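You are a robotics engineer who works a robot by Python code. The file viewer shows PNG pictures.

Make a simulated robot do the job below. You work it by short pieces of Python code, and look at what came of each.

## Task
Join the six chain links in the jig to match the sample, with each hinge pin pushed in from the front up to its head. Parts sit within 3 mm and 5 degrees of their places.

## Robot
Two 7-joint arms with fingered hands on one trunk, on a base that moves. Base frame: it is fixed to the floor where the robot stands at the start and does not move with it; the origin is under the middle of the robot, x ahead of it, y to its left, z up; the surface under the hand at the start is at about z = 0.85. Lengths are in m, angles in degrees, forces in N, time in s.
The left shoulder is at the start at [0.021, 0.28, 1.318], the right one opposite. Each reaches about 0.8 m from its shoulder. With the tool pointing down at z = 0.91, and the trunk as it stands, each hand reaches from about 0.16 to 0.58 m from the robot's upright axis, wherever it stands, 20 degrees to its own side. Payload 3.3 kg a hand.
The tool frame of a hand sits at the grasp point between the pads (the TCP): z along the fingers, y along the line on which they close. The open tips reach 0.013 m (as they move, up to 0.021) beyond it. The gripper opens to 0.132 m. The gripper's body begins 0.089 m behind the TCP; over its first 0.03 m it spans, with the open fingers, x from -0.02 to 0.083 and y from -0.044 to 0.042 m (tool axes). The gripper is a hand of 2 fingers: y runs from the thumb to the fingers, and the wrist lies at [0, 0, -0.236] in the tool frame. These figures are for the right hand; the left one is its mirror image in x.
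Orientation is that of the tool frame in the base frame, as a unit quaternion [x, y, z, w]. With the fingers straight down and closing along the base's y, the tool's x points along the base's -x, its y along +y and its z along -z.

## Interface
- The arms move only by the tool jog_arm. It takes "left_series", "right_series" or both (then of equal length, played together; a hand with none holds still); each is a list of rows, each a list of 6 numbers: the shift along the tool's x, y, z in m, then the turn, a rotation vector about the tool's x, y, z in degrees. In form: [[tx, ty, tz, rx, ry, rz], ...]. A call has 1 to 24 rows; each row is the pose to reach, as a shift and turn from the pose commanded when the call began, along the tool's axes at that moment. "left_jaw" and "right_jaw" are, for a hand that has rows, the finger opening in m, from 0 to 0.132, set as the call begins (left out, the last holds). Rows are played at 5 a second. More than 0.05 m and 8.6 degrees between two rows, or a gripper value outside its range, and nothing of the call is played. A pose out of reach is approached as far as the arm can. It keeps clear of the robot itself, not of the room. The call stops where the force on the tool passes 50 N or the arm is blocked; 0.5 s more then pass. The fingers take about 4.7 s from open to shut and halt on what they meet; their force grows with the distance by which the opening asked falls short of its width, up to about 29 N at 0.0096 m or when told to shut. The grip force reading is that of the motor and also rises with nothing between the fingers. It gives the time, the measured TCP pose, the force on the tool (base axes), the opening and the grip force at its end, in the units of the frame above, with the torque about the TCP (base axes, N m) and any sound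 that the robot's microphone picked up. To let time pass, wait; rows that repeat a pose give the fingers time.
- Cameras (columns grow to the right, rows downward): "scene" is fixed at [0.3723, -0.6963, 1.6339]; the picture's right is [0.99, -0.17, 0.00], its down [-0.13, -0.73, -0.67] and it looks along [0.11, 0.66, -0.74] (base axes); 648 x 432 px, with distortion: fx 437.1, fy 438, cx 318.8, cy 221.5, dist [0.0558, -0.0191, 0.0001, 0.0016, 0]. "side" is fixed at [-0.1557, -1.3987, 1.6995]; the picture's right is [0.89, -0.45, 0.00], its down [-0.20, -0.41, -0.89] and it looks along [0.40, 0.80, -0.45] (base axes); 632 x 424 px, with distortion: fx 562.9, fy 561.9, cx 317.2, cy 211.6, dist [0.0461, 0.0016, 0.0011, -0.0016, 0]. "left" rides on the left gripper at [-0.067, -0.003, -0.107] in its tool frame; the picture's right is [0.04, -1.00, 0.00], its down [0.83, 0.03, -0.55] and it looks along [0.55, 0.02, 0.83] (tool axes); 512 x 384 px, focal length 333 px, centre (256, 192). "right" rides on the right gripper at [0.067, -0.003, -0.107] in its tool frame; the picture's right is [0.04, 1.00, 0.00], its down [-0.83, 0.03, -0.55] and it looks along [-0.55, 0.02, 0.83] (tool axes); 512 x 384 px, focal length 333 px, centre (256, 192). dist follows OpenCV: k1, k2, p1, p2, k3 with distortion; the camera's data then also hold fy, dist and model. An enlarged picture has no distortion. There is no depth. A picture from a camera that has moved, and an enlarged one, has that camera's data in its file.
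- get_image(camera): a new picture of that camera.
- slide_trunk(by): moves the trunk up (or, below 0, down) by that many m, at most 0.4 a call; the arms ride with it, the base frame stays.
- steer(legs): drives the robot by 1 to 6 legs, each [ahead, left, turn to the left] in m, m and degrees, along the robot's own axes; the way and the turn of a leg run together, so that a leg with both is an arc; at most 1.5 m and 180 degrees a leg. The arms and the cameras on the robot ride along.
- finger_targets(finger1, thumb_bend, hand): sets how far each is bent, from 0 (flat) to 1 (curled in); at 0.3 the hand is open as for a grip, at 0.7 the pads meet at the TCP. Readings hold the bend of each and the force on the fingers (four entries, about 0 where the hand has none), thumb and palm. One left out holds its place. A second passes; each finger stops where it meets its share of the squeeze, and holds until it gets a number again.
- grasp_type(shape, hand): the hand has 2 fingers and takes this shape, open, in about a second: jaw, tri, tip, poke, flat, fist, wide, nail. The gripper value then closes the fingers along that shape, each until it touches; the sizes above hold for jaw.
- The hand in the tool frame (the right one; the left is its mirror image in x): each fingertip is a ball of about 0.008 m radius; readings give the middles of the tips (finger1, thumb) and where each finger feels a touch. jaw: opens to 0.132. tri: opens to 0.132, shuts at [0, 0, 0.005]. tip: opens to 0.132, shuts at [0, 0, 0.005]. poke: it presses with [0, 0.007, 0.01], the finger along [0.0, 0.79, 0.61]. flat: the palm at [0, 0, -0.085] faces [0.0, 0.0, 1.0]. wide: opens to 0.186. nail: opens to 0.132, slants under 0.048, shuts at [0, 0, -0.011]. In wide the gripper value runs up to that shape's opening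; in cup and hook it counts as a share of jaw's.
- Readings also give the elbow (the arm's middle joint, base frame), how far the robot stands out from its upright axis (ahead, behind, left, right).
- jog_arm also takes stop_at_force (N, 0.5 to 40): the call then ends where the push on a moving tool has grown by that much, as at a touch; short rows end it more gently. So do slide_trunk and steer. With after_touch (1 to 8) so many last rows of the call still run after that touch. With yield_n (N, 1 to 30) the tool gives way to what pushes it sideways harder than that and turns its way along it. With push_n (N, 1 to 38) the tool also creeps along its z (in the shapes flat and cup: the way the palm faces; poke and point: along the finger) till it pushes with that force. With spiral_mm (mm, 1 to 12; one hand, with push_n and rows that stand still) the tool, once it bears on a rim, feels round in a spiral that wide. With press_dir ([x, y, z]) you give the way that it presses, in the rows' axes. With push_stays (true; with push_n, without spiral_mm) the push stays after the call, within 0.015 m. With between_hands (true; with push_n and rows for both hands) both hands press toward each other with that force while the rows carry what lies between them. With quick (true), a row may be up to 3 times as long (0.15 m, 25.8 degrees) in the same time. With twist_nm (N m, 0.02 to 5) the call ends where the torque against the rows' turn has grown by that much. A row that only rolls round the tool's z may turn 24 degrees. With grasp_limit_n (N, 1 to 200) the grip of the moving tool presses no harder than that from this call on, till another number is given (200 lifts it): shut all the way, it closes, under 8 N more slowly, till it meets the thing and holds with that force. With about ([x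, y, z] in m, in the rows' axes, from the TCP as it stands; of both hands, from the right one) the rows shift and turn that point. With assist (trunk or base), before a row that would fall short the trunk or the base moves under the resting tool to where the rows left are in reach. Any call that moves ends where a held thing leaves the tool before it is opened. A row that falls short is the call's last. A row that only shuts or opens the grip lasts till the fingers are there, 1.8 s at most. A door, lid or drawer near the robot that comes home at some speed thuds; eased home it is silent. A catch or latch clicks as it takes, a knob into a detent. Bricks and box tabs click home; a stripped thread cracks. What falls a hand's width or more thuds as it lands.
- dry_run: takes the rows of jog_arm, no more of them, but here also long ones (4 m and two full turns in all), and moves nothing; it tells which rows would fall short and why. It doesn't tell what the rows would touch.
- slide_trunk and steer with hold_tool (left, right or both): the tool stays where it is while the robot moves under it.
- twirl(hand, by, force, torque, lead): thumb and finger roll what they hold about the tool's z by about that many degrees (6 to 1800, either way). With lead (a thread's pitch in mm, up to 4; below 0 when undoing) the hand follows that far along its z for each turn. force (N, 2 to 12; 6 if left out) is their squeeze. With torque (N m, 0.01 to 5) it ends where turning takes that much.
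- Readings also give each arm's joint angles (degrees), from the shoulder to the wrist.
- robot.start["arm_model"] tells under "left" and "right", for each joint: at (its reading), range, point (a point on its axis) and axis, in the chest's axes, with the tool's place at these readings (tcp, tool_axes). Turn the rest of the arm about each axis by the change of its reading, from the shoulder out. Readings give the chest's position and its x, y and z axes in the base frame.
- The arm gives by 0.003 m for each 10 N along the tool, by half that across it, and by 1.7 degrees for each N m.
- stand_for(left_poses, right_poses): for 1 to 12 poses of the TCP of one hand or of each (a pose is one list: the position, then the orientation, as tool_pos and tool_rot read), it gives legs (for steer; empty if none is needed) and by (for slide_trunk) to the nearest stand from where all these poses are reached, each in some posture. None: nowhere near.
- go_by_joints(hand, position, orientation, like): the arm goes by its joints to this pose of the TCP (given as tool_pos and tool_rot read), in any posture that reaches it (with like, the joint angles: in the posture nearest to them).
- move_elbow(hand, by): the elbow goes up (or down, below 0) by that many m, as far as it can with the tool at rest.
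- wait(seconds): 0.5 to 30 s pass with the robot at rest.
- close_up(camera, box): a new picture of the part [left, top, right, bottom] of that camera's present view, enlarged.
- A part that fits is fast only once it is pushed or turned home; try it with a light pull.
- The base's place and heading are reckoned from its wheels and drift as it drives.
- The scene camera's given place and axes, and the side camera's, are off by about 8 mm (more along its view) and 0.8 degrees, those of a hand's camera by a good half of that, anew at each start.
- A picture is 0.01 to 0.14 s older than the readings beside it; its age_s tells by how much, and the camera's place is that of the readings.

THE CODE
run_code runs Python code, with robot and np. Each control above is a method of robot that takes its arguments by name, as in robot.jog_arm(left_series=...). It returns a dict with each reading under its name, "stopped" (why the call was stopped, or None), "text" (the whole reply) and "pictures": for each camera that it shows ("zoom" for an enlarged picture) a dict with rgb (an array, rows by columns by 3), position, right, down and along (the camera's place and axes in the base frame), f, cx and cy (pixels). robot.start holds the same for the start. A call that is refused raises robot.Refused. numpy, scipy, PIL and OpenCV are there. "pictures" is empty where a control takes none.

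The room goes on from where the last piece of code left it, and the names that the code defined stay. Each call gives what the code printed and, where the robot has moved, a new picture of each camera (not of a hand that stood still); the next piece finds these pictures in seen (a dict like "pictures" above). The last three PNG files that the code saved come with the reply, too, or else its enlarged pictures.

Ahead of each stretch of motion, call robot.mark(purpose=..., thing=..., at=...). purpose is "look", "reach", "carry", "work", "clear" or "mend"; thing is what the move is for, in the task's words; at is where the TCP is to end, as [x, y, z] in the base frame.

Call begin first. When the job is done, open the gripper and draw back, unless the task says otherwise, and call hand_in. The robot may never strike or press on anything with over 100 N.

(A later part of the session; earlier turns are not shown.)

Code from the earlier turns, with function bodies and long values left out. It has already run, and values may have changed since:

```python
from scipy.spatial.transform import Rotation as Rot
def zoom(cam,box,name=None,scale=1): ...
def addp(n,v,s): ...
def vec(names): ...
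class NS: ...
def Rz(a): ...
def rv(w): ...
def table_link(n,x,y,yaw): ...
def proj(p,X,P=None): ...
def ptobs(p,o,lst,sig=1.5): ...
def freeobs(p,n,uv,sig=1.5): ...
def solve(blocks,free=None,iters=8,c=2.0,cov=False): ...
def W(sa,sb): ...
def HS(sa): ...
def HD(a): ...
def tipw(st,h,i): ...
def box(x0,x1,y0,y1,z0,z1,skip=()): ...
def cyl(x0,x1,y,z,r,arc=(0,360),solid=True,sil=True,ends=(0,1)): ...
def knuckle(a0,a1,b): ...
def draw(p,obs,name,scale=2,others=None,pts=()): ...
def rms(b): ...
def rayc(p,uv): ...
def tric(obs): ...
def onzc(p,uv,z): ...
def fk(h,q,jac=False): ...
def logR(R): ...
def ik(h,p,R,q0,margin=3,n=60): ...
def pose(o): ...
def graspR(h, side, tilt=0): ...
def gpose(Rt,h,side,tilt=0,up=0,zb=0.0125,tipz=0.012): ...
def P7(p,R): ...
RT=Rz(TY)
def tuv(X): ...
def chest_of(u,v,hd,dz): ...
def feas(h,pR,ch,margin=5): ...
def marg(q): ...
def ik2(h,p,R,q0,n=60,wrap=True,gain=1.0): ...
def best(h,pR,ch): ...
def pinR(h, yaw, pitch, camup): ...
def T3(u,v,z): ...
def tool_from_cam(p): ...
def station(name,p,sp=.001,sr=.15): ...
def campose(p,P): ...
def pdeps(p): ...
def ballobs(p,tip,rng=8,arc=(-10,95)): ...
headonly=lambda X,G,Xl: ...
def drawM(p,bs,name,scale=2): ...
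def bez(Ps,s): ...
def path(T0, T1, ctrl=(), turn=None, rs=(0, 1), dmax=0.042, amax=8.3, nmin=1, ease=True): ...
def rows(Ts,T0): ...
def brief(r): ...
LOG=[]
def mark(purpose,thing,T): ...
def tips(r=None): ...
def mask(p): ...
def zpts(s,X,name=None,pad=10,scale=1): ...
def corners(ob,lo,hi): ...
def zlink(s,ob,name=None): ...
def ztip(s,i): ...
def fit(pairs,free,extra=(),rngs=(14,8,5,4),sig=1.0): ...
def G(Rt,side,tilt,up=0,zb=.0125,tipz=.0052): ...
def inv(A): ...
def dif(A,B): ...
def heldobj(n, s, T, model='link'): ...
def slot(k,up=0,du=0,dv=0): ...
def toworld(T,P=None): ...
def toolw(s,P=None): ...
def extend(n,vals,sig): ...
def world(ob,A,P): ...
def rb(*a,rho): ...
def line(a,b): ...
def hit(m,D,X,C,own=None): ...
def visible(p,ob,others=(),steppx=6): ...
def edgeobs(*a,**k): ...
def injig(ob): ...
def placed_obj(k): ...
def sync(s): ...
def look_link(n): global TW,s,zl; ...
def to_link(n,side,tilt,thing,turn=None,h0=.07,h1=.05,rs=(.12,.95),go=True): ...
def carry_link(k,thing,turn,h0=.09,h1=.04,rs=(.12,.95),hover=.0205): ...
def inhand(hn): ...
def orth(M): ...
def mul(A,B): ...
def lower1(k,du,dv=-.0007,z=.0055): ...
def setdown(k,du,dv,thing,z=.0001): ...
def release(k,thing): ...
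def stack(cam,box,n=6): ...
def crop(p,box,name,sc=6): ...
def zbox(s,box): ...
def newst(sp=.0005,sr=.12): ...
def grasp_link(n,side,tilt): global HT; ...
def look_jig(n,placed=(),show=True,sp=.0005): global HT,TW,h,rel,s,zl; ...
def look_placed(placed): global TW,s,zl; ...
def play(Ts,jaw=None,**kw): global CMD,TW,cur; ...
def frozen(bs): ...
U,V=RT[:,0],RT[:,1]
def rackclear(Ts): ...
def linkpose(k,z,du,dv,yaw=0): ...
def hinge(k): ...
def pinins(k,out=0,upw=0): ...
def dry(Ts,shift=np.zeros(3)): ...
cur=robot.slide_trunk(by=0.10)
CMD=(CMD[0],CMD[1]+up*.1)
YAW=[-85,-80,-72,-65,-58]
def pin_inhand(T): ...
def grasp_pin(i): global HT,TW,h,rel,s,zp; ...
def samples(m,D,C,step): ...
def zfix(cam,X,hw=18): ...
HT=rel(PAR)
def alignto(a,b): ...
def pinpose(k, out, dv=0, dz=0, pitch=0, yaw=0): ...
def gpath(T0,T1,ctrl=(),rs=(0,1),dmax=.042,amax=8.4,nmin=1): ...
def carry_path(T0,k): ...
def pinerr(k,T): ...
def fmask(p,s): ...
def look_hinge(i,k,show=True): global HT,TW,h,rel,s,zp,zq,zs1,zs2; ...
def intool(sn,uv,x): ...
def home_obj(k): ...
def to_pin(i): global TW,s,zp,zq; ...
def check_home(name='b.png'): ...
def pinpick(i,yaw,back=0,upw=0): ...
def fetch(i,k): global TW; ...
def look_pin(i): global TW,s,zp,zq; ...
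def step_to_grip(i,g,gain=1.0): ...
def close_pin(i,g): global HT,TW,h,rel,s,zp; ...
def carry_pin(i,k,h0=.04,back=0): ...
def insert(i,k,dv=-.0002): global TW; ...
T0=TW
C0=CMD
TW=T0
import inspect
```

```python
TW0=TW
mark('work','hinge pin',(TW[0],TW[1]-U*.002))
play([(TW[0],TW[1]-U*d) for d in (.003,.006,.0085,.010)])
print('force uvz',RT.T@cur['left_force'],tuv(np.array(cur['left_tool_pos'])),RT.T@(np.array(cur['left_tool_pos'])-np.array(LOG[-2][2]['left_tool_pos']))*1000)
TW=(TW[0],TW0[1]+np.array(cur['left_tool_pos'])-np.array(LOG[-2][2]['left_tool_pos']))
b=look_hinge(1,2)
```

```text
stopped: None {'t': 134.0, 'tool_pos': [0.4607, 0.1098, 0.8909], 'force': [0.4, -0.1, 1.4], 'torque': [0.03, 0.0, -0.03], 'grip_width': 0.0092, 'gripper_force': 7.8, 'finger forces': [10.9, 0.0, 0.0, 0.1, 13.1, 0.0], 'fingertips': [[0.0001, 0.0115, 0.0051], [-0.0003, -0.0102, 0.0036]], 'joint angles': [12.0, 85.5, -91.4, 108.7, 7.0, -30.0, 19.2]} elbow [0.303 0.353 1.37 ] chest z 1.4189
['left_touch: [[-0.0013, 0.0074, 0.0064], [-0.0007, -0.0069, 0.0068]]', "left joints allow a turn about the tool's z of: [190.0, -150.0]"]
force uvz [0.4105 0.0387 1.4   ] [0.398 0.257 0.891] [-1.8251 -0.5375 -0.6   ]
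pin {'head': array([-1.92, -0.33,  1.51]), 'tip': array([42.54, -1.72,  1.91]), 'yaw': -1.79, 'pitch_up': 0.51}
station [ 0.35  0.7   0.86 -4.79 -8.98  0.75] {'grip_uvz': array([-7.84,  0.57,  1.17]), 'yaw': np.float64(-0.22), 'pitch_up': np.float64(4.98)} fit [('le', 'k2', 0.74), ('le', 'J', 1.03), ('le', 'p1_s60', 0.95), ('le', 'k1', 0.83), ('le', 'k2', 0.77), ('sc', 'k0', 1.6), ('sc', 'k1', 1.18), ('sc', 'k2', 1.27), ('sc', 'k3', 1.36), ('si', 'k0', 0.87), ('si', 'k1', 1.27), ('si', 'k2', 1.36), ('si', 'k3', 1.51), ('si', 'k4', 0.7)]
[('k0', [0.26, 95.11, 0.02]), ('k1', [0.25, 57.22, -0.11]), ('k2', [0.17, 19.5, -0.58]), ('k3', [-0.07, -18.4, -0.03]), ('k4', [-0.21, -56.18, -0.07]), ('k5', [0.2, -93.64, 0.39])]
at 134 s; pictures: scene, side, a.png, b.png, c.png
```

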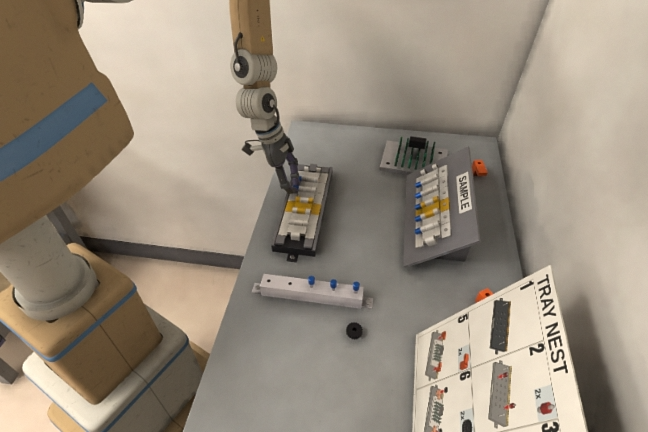

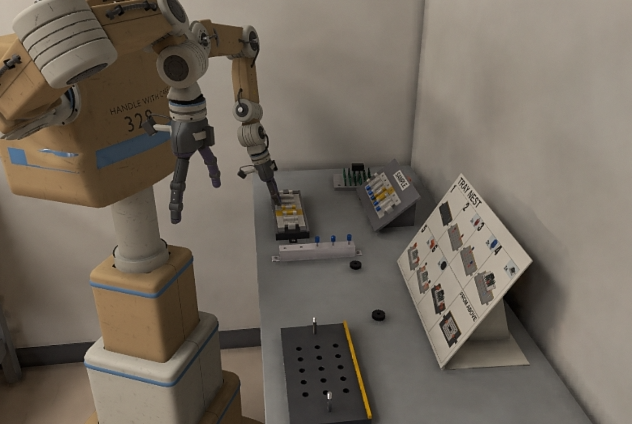

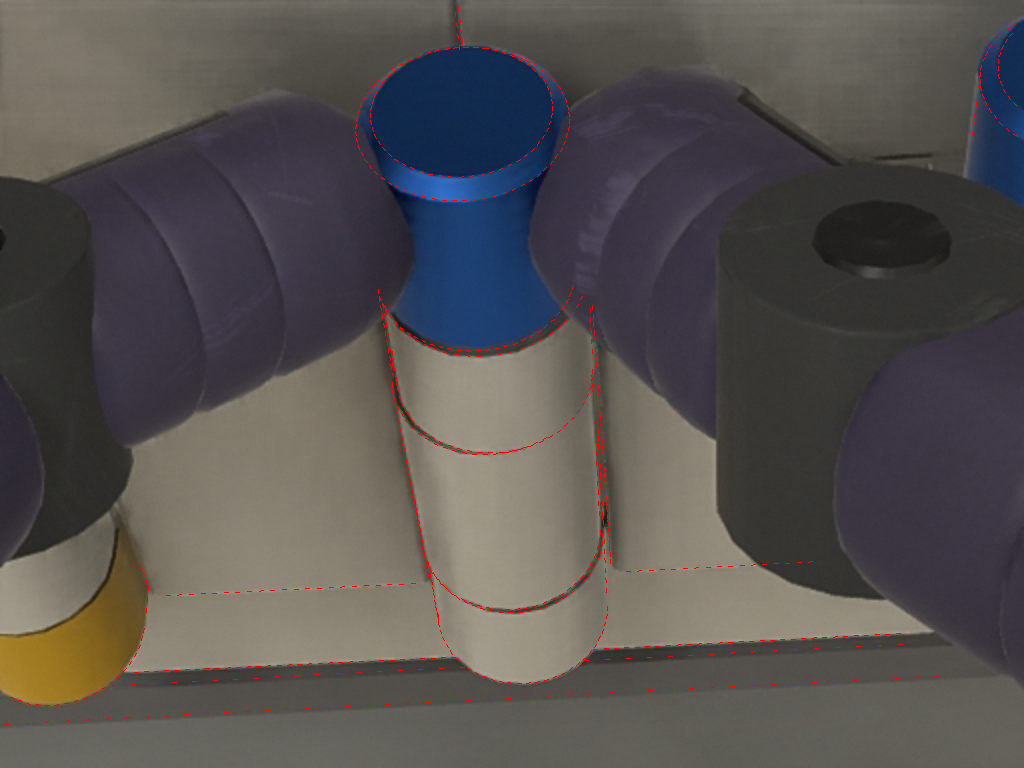

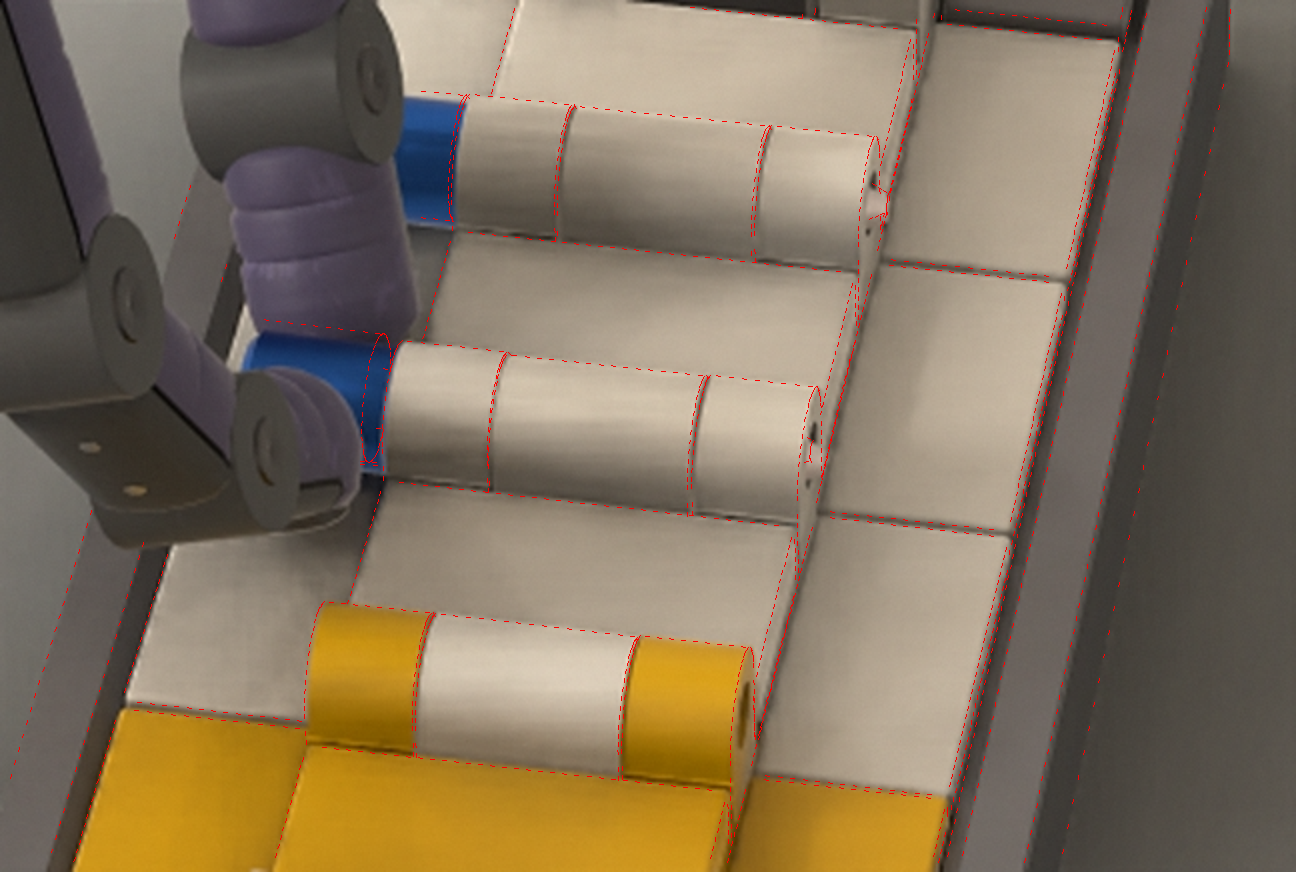

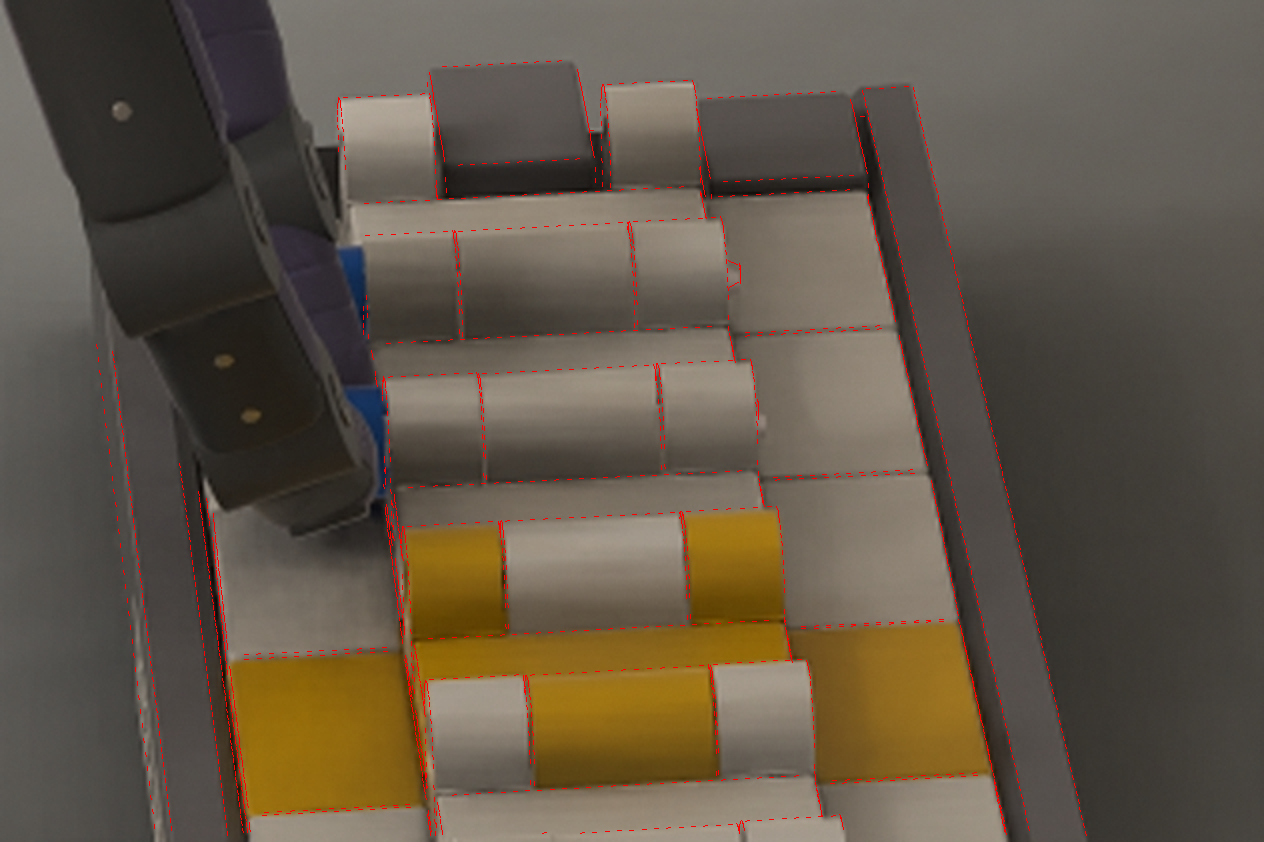

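```python
p_before=np.array(LOG[-2][2]['left_tool_pos']);q_before=LOG[-2][2]['left_tool_rot']
mark('work','hinge pin',(TW[0],TW[1]+U*.001))
play([(TW[0],TW[1]+U*d) for d in (.002,.0035)],stop_at_force=6)
print('force uvz',RT.T@cur['left_force'],RT.T@(np.array(cur['left_tool_pos'])-p_before)*1000)
dR=Rot.from_quat(cur['left_tool_rot']).as_matrix()@Rot.from_quat(q_before).as_matrix().T
TW=(dR@TW0[0],TW0[1]+np.array(cur['left_tool_pos'])-p_before)
Rh=mul(TW,HT)[0];HT=mul(inv(TW),(alignto(Rh[:,0],U)@Rh,hinge(2)[1]))
b=look_hinge(1,2)
```

```text
stopped: None {'t': 134.9, 'tool_pos': [0.4616, 0.1112, 0.8917], 'force': [-2.0, 1.2, 1.3], 'torque': [0.01, -0.01, -0.01], 'grip_width': 0.0086, 'gripper_force': 13.0, 'finger forces': [10.0, 0.0, 0.1, 0.1, 11.5, 0.1], 'fingertips': [[-0.0006, 0.0115, 0.0053], [-0.0003, -0.0102, 0.0036]], 'joint angles': [12.4, 85.5, -91.0, 108.4, 5.9, -29.6, 19.6]} elbow [0.307 0.355 1.372] chest z 1.4185
['left_touch: [[-0.0007, 0.0078, 0.0064], [-0.0005, -0.0064, 0.0068]]', "left joints allow a turn about the tool's z of: [190.0, -150.0]"]
force uvz [-2.2852  0.4666  1.3   ] [-1.4419  1.0821  0.2   ]
pin {'head': array([-0.11,  0.09, -0.3 ]), 'tip': array([44.37, -0.23, -0.57]), 'yaw': -0.41, 'pitch_up': -0.35}
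station [ 0.56 -0.75 -0.27 -1.51  1.42  0.62] {'grip_uvz': array([-8.8 ,  0.53,  2.56]), 'yaw': np.float64(1.18), 'pitch_up': np.float64(4.16)} fit [('le', 'k2', 0.62), ('le', 'J', 0.95), ('le', 'p1_s61', 0.59), ('le', 'k1', 0.97), ('le', 'k2', 0.74), ('sc', 'k0', 1.4), ('sc', 'k1', 1.23), ('sc', 'k2', 1.26), ('sc', 'k3', 1.04), ('si', 'k0', 0.68), ('si', 'k1', 1.13), ('si', 'k2', 1.29), ('si', 'k3', 1.52), ('si', 'k4', 0.74)]
[('k0', [0.33, 95.12, 0.11]), ('k1', [0.39, 57.2, -0.25]), ('k2', [0.29, 19.45, -0.56]), ('k3', [0.01, -18.49, -0.02]), ('k4', [-0.15, -56.0, -0.03]), ('k5', [0.38, -93.49, 0.41])]
at 135 s; pictures: scene, side, a.png, b.png, c.png
```

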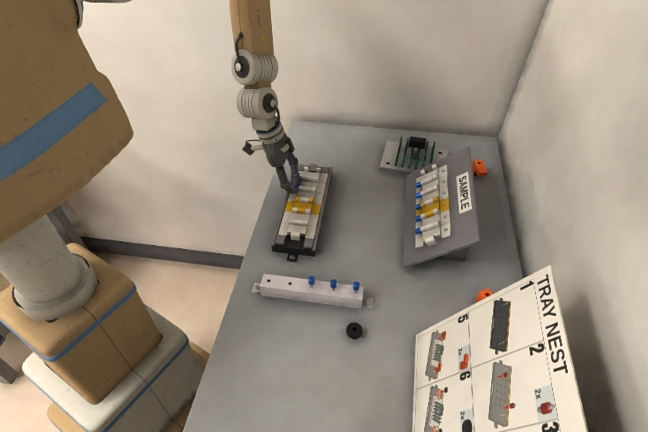

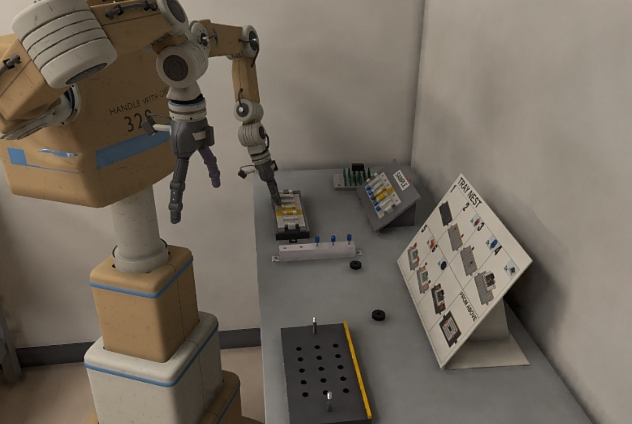

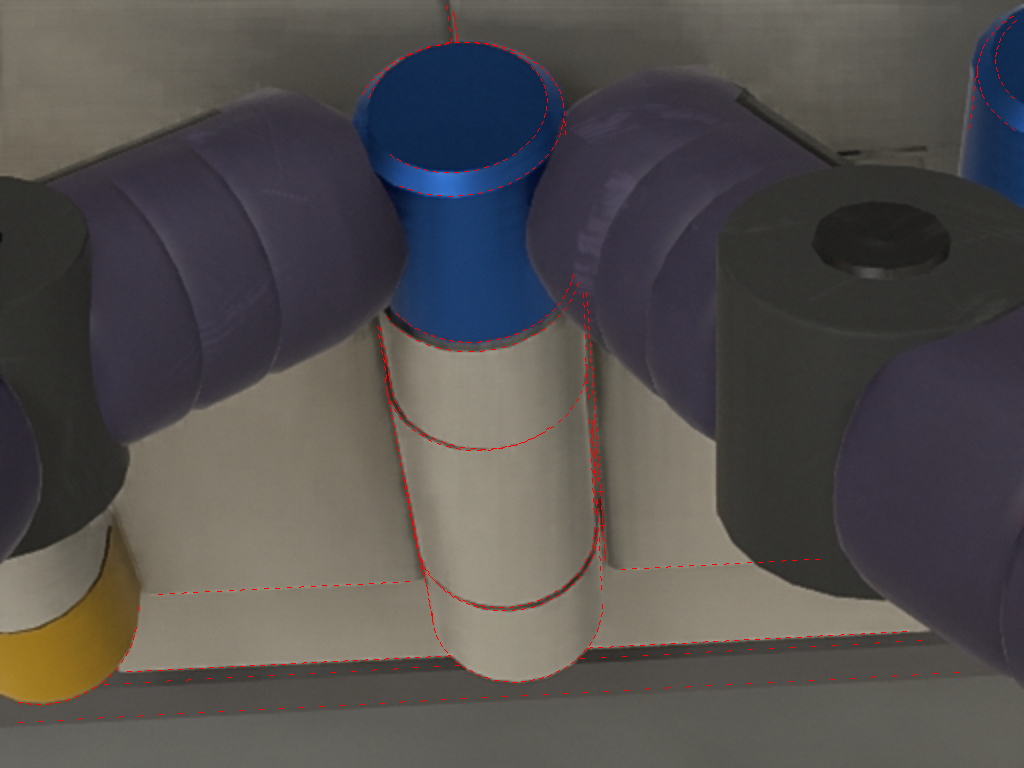

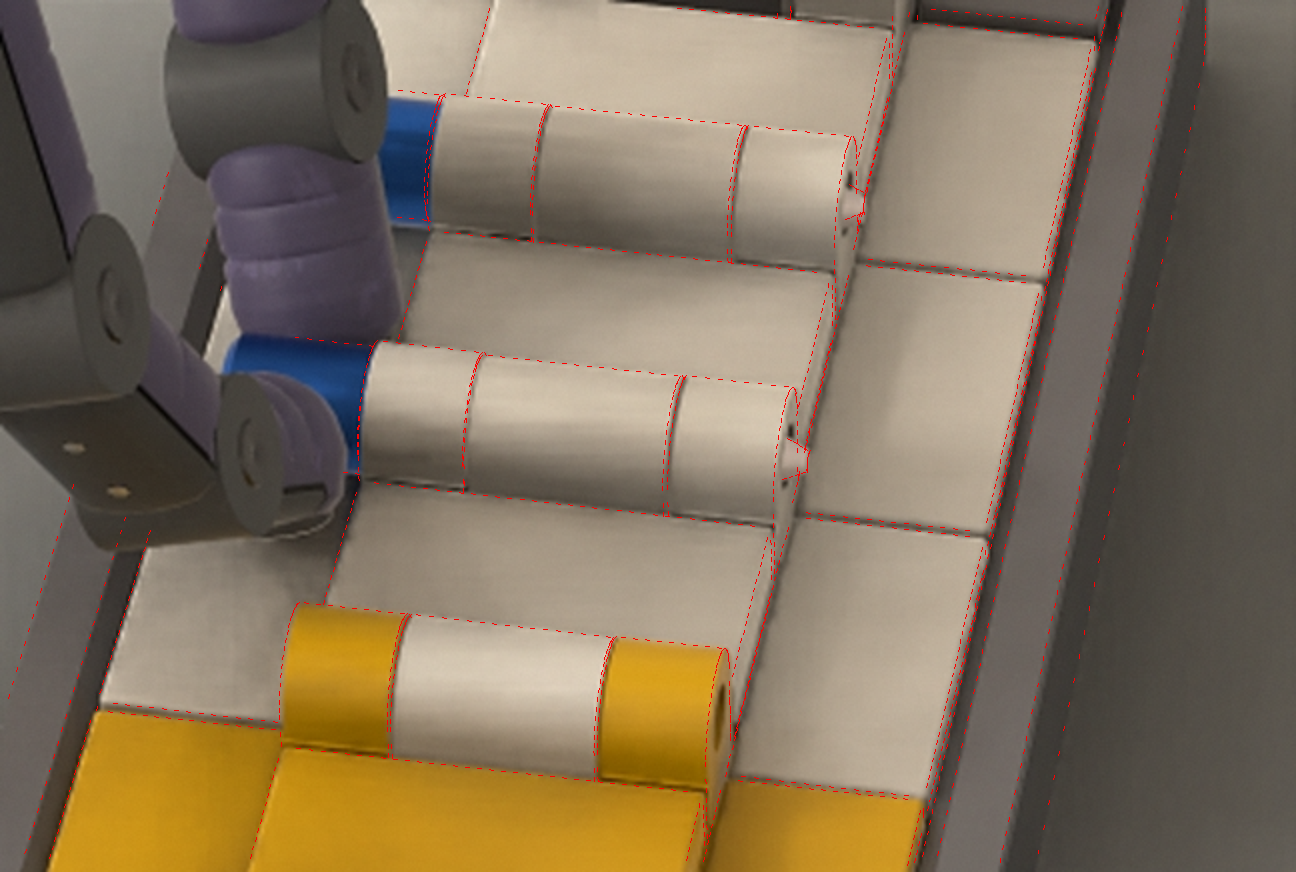

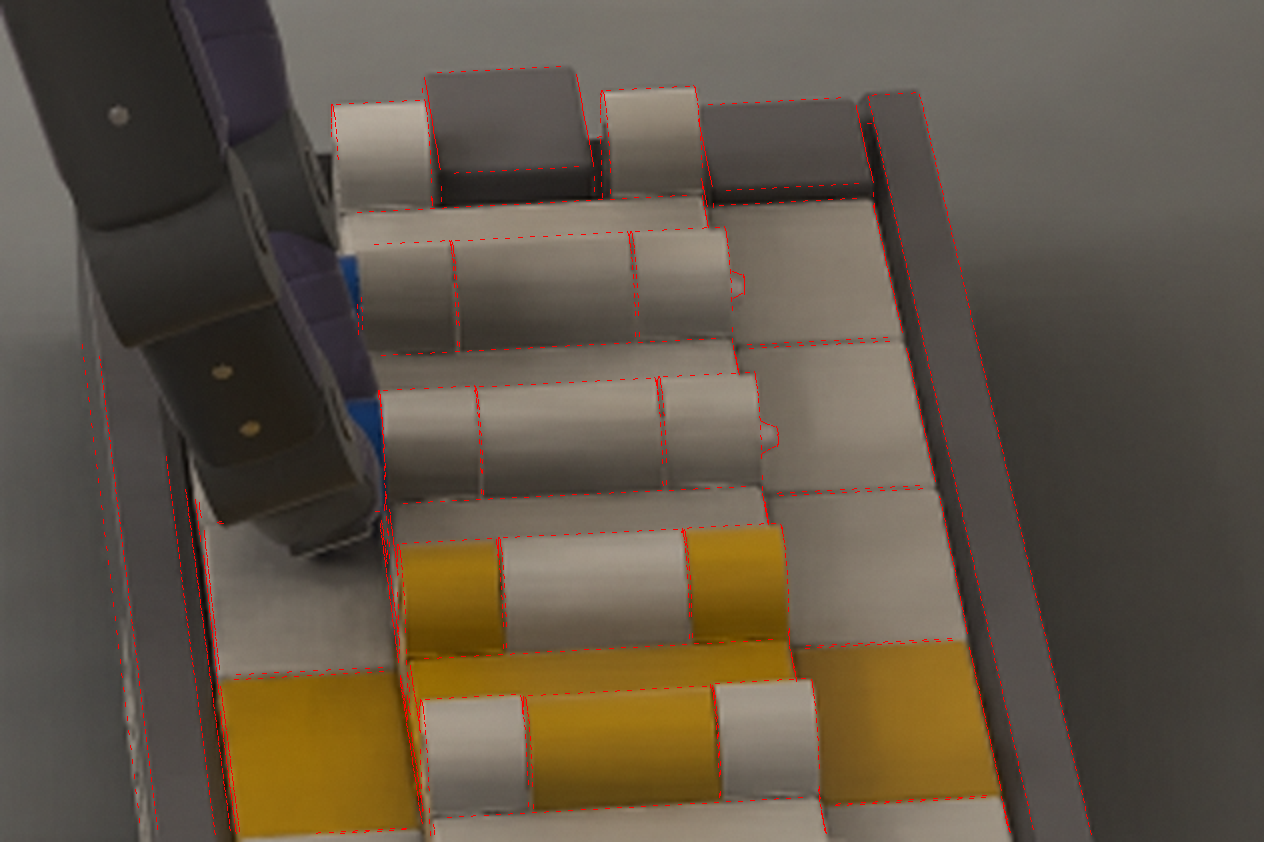

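```python
mark('clear','hinge pin',TW);play([TW],jaw=.022);home_obj(2)
print(cur['left_grip_width']);assert cur['left_grip_width']>.018
to_pin(2)
print(pin_inhand(mul(inv(TW),pose('p2'))))
```

```text
stopped: None {'t': 135.9, 'tool_pos': [0.4619, 0.1107, 0.8912], 'force': [-3.3, -0.3, 1.3], 'torque': [-0.03, 0.02, 0.11], 'grip_width': 0.0247, 'gripper_force': 0.1, 'finger forces': [1.7, 0.1, 0.1, 0.1, 3.2, 0.1], 'fingertips': [[0.0007, 0.0192, 0.0049], [-0.0001, -0.0211, 0.0042]], 'joint angles': [12.4, 85.4, -91.0, 108.3, 5.9, -29.6, 19.7]} elbow [0.306 0.356 1.368] chest z 1.4185
['left_mean force: [-2.64, 0.5, 1.53]', 'left_touch: [[-0.0048, 0.0182, 0.0137], [0.0051, -0.0235, 0.014]]', "left joints allow a turn about the tool's z of: [190.0, -150.0]"]
0.0247
21 every row is in reach
stopped: None {'t': 140.7, 'tool_pos': [0.4539, -0.1695, 0.9093], 'force': [-0.5, -0.2, -0.6], 'torque': [-0.01, -0.02, 0.01], 'grip_width': 0.021, 'gripper_force': 0.1, 'finger forces': [0.0, 0.0, 0.1, 0.0, 0.1, 0.0], 'fingertips': [[0.0002, 0.0195, 0.006], [0.0002, -0.0204, 0.0053]], 'joint angles': [8.2, 53.4, -70.2, 68.0, 20.3, 36.7, 136.4]} elbow [0.3   0.28  1.229] chest z 1.4197
["left joints allow a turn about the tool's z of: [350.0, -120.0]"]
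station [ 1.12 -0.88  0.1  -2.53 -4.41 -0.11] [0.09 0.13 0.12 2.07 1.48 1.37] [('RK', 31, 0.48), ('p2', 179, 0.41), ('p3', 58, 0.69), ('RK', 125, 0.31), ('p2', 57, 0.52), ('p3', 52, 0.79), ('p4', 41, 0.67)]
{'grip_uvz': array([-10.37,  -0.54,  13.24]), 'yaw': np.float64(0.25), 'pitch_up': np.float64(0.37)}
at 141 s; pictures: scene, left, side, a.png
```

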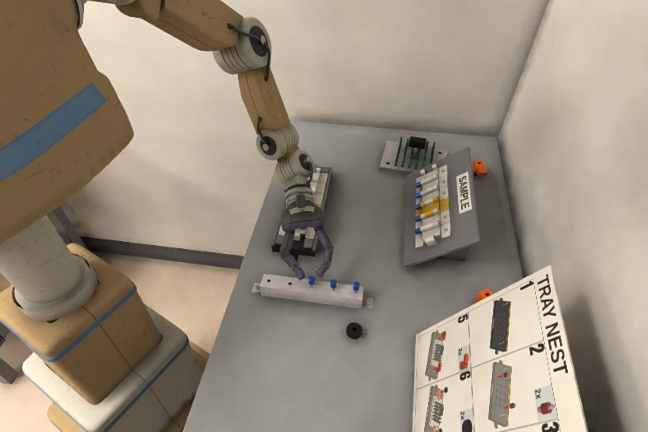

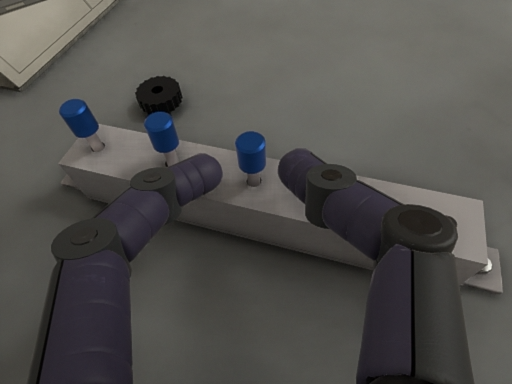

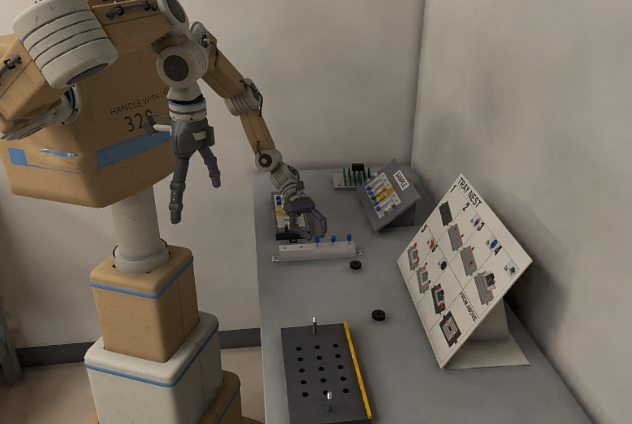

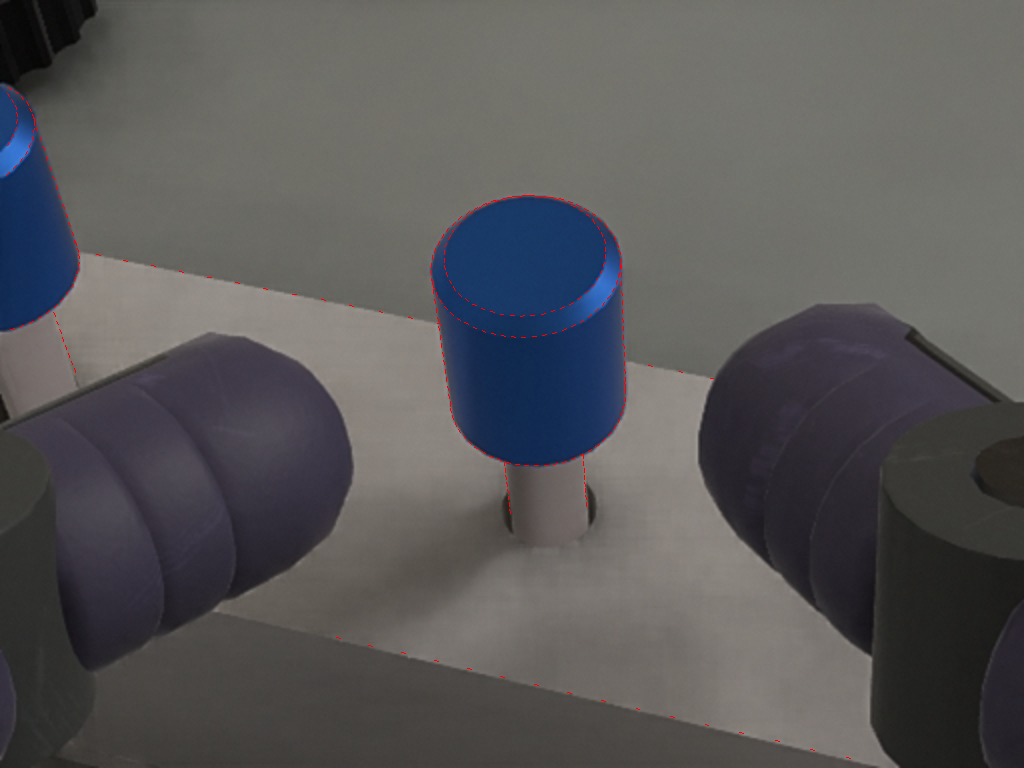

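```python
play(path(TW,pinpick(2,YAW[2]),dmax=.007),stop_at_force=5);g=look_pin(2)
```

```text
stopped: None {'t': 141.6, 'tool_pos': [0.4529, -0.1817, 0.9098], 'force': [-0.2, -0.1, -0.9], 'torque': [-0.01, -0.02, 0.01], 'grip_width': 0.021, 'gripper_force': 0.0, 'finger forces': [0.1, 0.0, 0.1, 0.0, 0.1, 0.0], 'fingertips': [[0.0002, 0.0195, 0.006], [0.0002, -0.0204, 0.0053]], 'joint angles': [9.4, 52.4, -70.4, 68.3, 18.9, 35.4, 136.2]} elbow [0.303 0.277 1.223] chest z 1.4197
["left joints allow a turn about the tool's z of: [350.0, -120.0]"]
station [ 0.18  0.36  0.51 -1.89  1.11  1.53] pin [-0.05 -0.07 -0.17 -3.26 -0.72] [('RK', 27, 0.91), ('p2', 174, 0.5), ('p3', 26, 0.77), ('RK', 118, 0.34), ('p2', 59, 0.49), ('p3', 45, 0.81), ('p4', 47, 0.58), ('p2', 183, 0.68), ('p2', 128, 0.87)] {'grip_uvz': array([-9.9 ,  0.39,  1.61]), 'yaw': np.float64(-0.11), 'pitch_up': np.float64(0.16)}
at 142 s; pictures: scene, left, side, a.png
```

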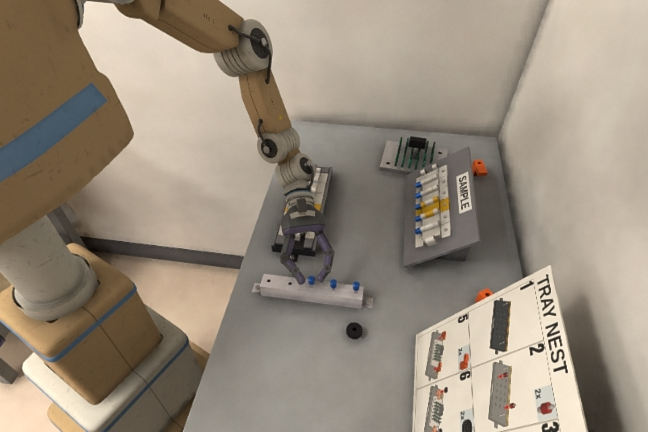

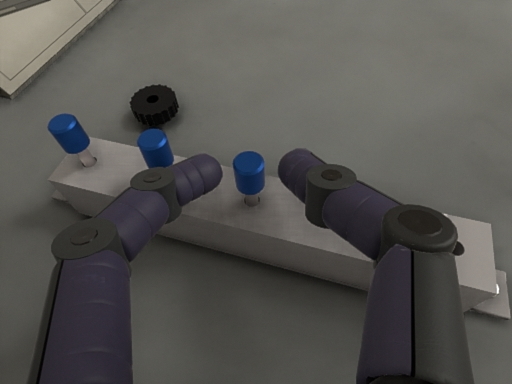

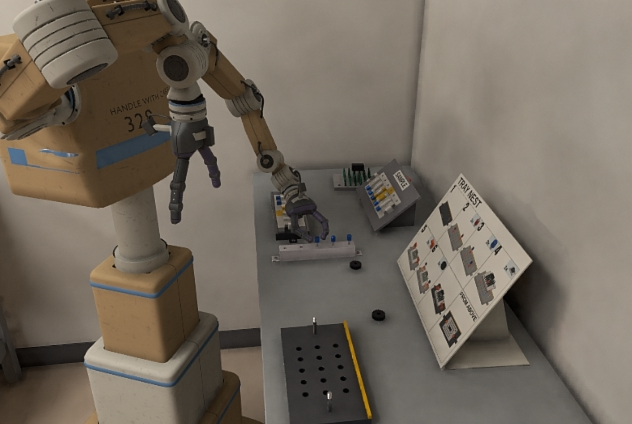

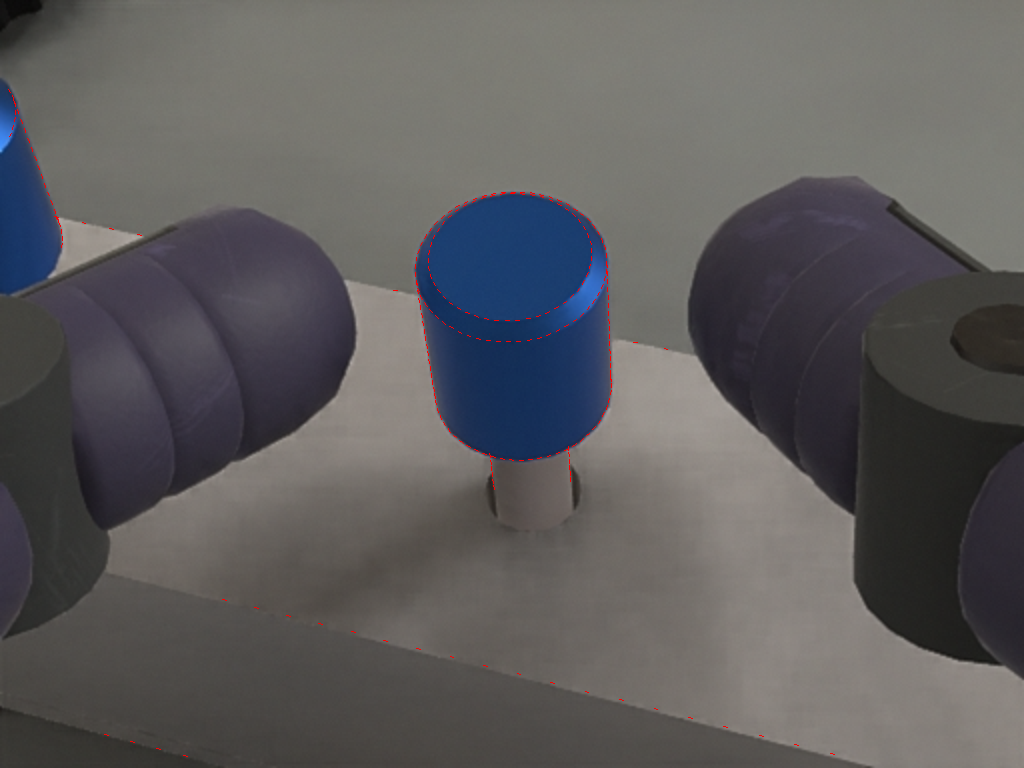

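```python
close_pin(2,g)
```

```text
stopped: None {'t': 142.8, 'tool_pos': [0.4528, -0.1815, 0.9095], 'force': [-1.2, 0.2, -0.1], 'torque': [-0.03, -0.03, -0.02], 'grip_width': 0.0086, 'gripper_force': 12.8, 'finger forces': [11.2, 0.0, 0.0, 0.0, 11.2, 0.0], 'fingertips': [[0.0, 0.012, 0.0051], [-0.0005, -0.0114, 0.0038]], 'joint angles': [9.4, 52.4, -70.4, 68.3, 18.9, 35.5, 136.2]} elbow [0.303 0.277 1.223] chest z 1.4197
['left_touch: [[-0.0001, 0.0073, 0.0056], [0.0003, -0.0067, 0.005]]', "left joints allow a turn about the tool's z of: [350.0, -120.0]"]
{'grip_uvz': array([-9.34,  0.3 ,  1.63]), 'yaw': np.float64(0.12), 'pitch_up': np.float64(0.84)} [('p2_s64', 121, 0.59)]
at 143 s; pictures: scene, left, side, a.png
```

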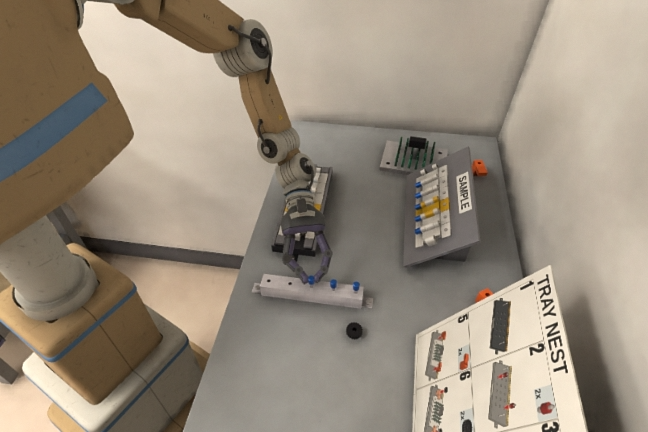

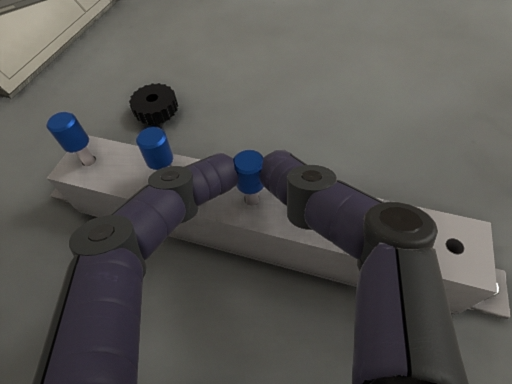

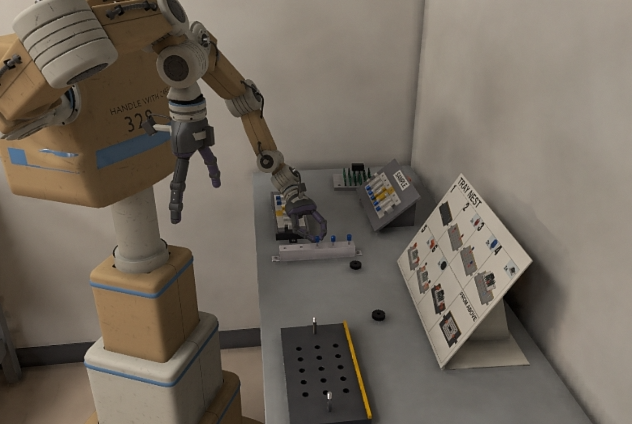

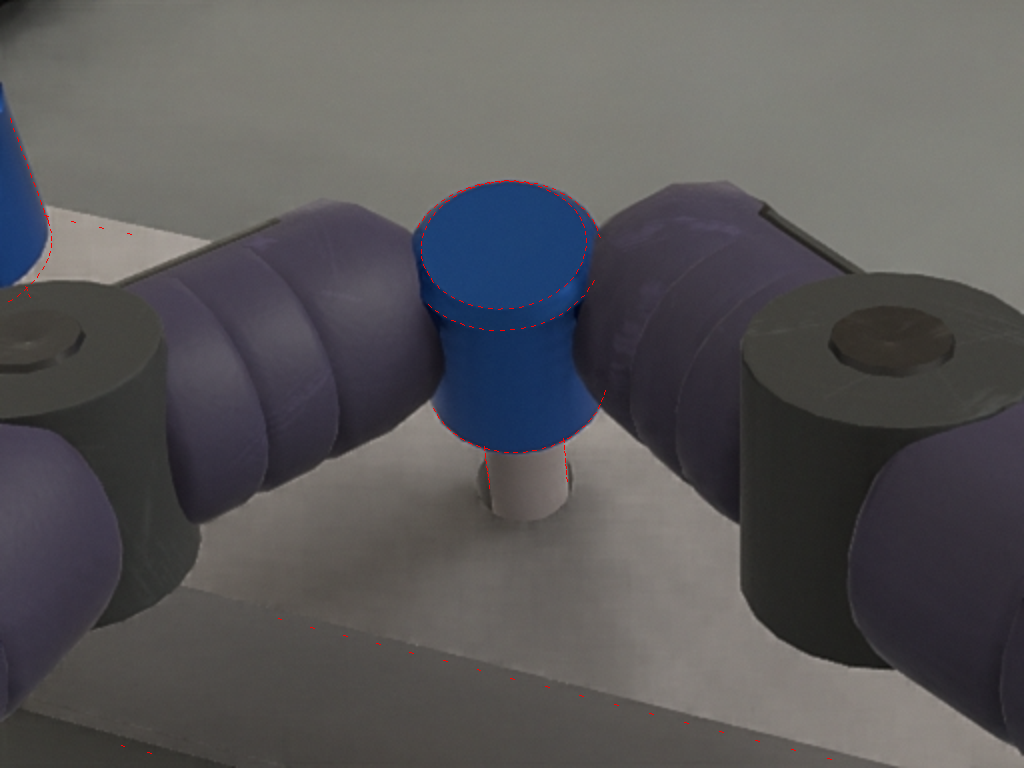

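```python
b=carry_pin(2,3)
```

```text
22 [[0.49, -0.027, 0.892], [0.491, -0.022, 0.898], [0.49, -0.012, 0.903], [0.488, 0.001, 0.908], [0.485, 0.017, 0.912], [0.48, 0.034, 0.915], [0.473, 0.053, 0.918], [0.466, 0.072, 0.921], [0.459, 0.092, 0.922], [0.451, 0.112, 0.923], [0.442, 0.131, 0.924], [0.434, 0.149, 0.924], [0.426, 0.166, 0.923], [0.418, 0.18, 0.921], [0.411, 0.193, 0.918], [0.406, 0.202, 0.914], [0.401, 0.209, 0.91], [0.398, 0.215, 0.9], [0.398, 0.218, 0.888], [0.404, 0.218, 0.886]]
Traceback (most recent call last):
  File "code89", line 1, in <module>
    b=carry_pin(2,3)
  File "code79", line 8, in carry_pin
    for q in tp[4:]: assert q[0]<.4065 or q[2]>.903
                            ^^^^^^^^^^^^^^^^^^^^^^^
AssertionError
at 143 s; pictures: none, as the robot has not moved
```

```python
b=carry_pin(2,3,h0=.05)
```

```text
22 [[0.49, -0.027, 0.892], [0.491, -0.022, 0.9], [0.49, -0.012, 0.906], [0.488, 0.001, 0.911], [0.485, 0.016, 0.916], [0.48, 0.034, 0.92], [0.473, 0.053, 0.923], [0.466, 0.072, 0.925], [0.459, 0.092, 0.926], [0.451, 0.112, 0.927], [0.442, 0.131, 0.927], [0.434, 0.149, 0.927], [0.426, 0.166, 0.925], [0.418, 0.18, 0.923], [0.411, 0.193, 0.919], [0.406, 0.202, 0.915], [0.401, 0.209, 0.91], [0.398, 0.215, 0.9], [0.398, 0.218, 0.888], [0.404, 0.218, 0.886]]
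every row is in reach
stopped: None {'t': 147.7, 'tool_pos': [0.402, 0.091, 0.8891], 'force': [0.7, 0.0, -0.5], 'torque': [0.0, 0.01, 0.04], 'grip_width': 0.0087, 'gripper_force': 13.2, 'finger forces': [10.9, 0.0, 0.0, 0.0, 11.3, 0.0], 'fingertips': [[0.0, 0.012, 0.0051], [-0.0005, -0.0114, 0.0038]], 'joint angles': [6.7, 79.1, -99.5, 116.2, 30.4, -42.8, 6.7]} elbow [0.3   0.35  1.336] chest z 1.4183
['left_touch: [[-0.0005, 0.0062, 0.0058], [0.0, -0.006, 0.0052]]', "left joints allow a turn about the tool's z of: [180.0, -160.0]"]
pin {'head': array([-48.75,   0.24,   0.08]), 'tip': array([-4.27,  0.49, -0.19]), 'yaw': 0.32, 'pitch_up': -0.36}
station [ 1.5  -0.08 -0.95 -0.99 -0.57 -0.87] {'grip_uvz': array([-9.22,  0.38,  1.62]), 'yaw': np.float64(0.46), 'pitch_up': np.float64(0.44)} fit [('le', 'J', 2.82), ('le', 'k2', 0.85), ('le', 'k3', 0.9), ('le', 'J', 1.16), ('le', 'k3', 0.72), ('le', 'p2_s65', 0.58), ('le', 'k2', 0.9), ('le', 'k3', 0.94), ('sc', 'k1', 1.12), ('sc', 'k2', 1.04), ('sc', 'k3', 1.19), ('sc', 'k4', 1.18), ('si', 'k0', 0.87), ('si', 'k1', 1.54), ('si', 'k2', 1.6), ('si', 'k3', 1.4), ('si', 'k4', 1.37), ('si', 'k5', 0.78), ('sc', 'p2_s65', 0.93)]
[('k0', [0.22, 95.03, 0.01]), ('k1', [0.36, 57.57, -0.01]), ('k2', [0.54, 19.05, -0.09]), ('k3', [0.04, -18.46, -0.1]), ('k4', [0.05, -55.9, -0.1]), ('k5', [0.24, -93.45, 0.35])]
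at 148 s; pictures: scene, left, side, a.png, b.png, c.png
```

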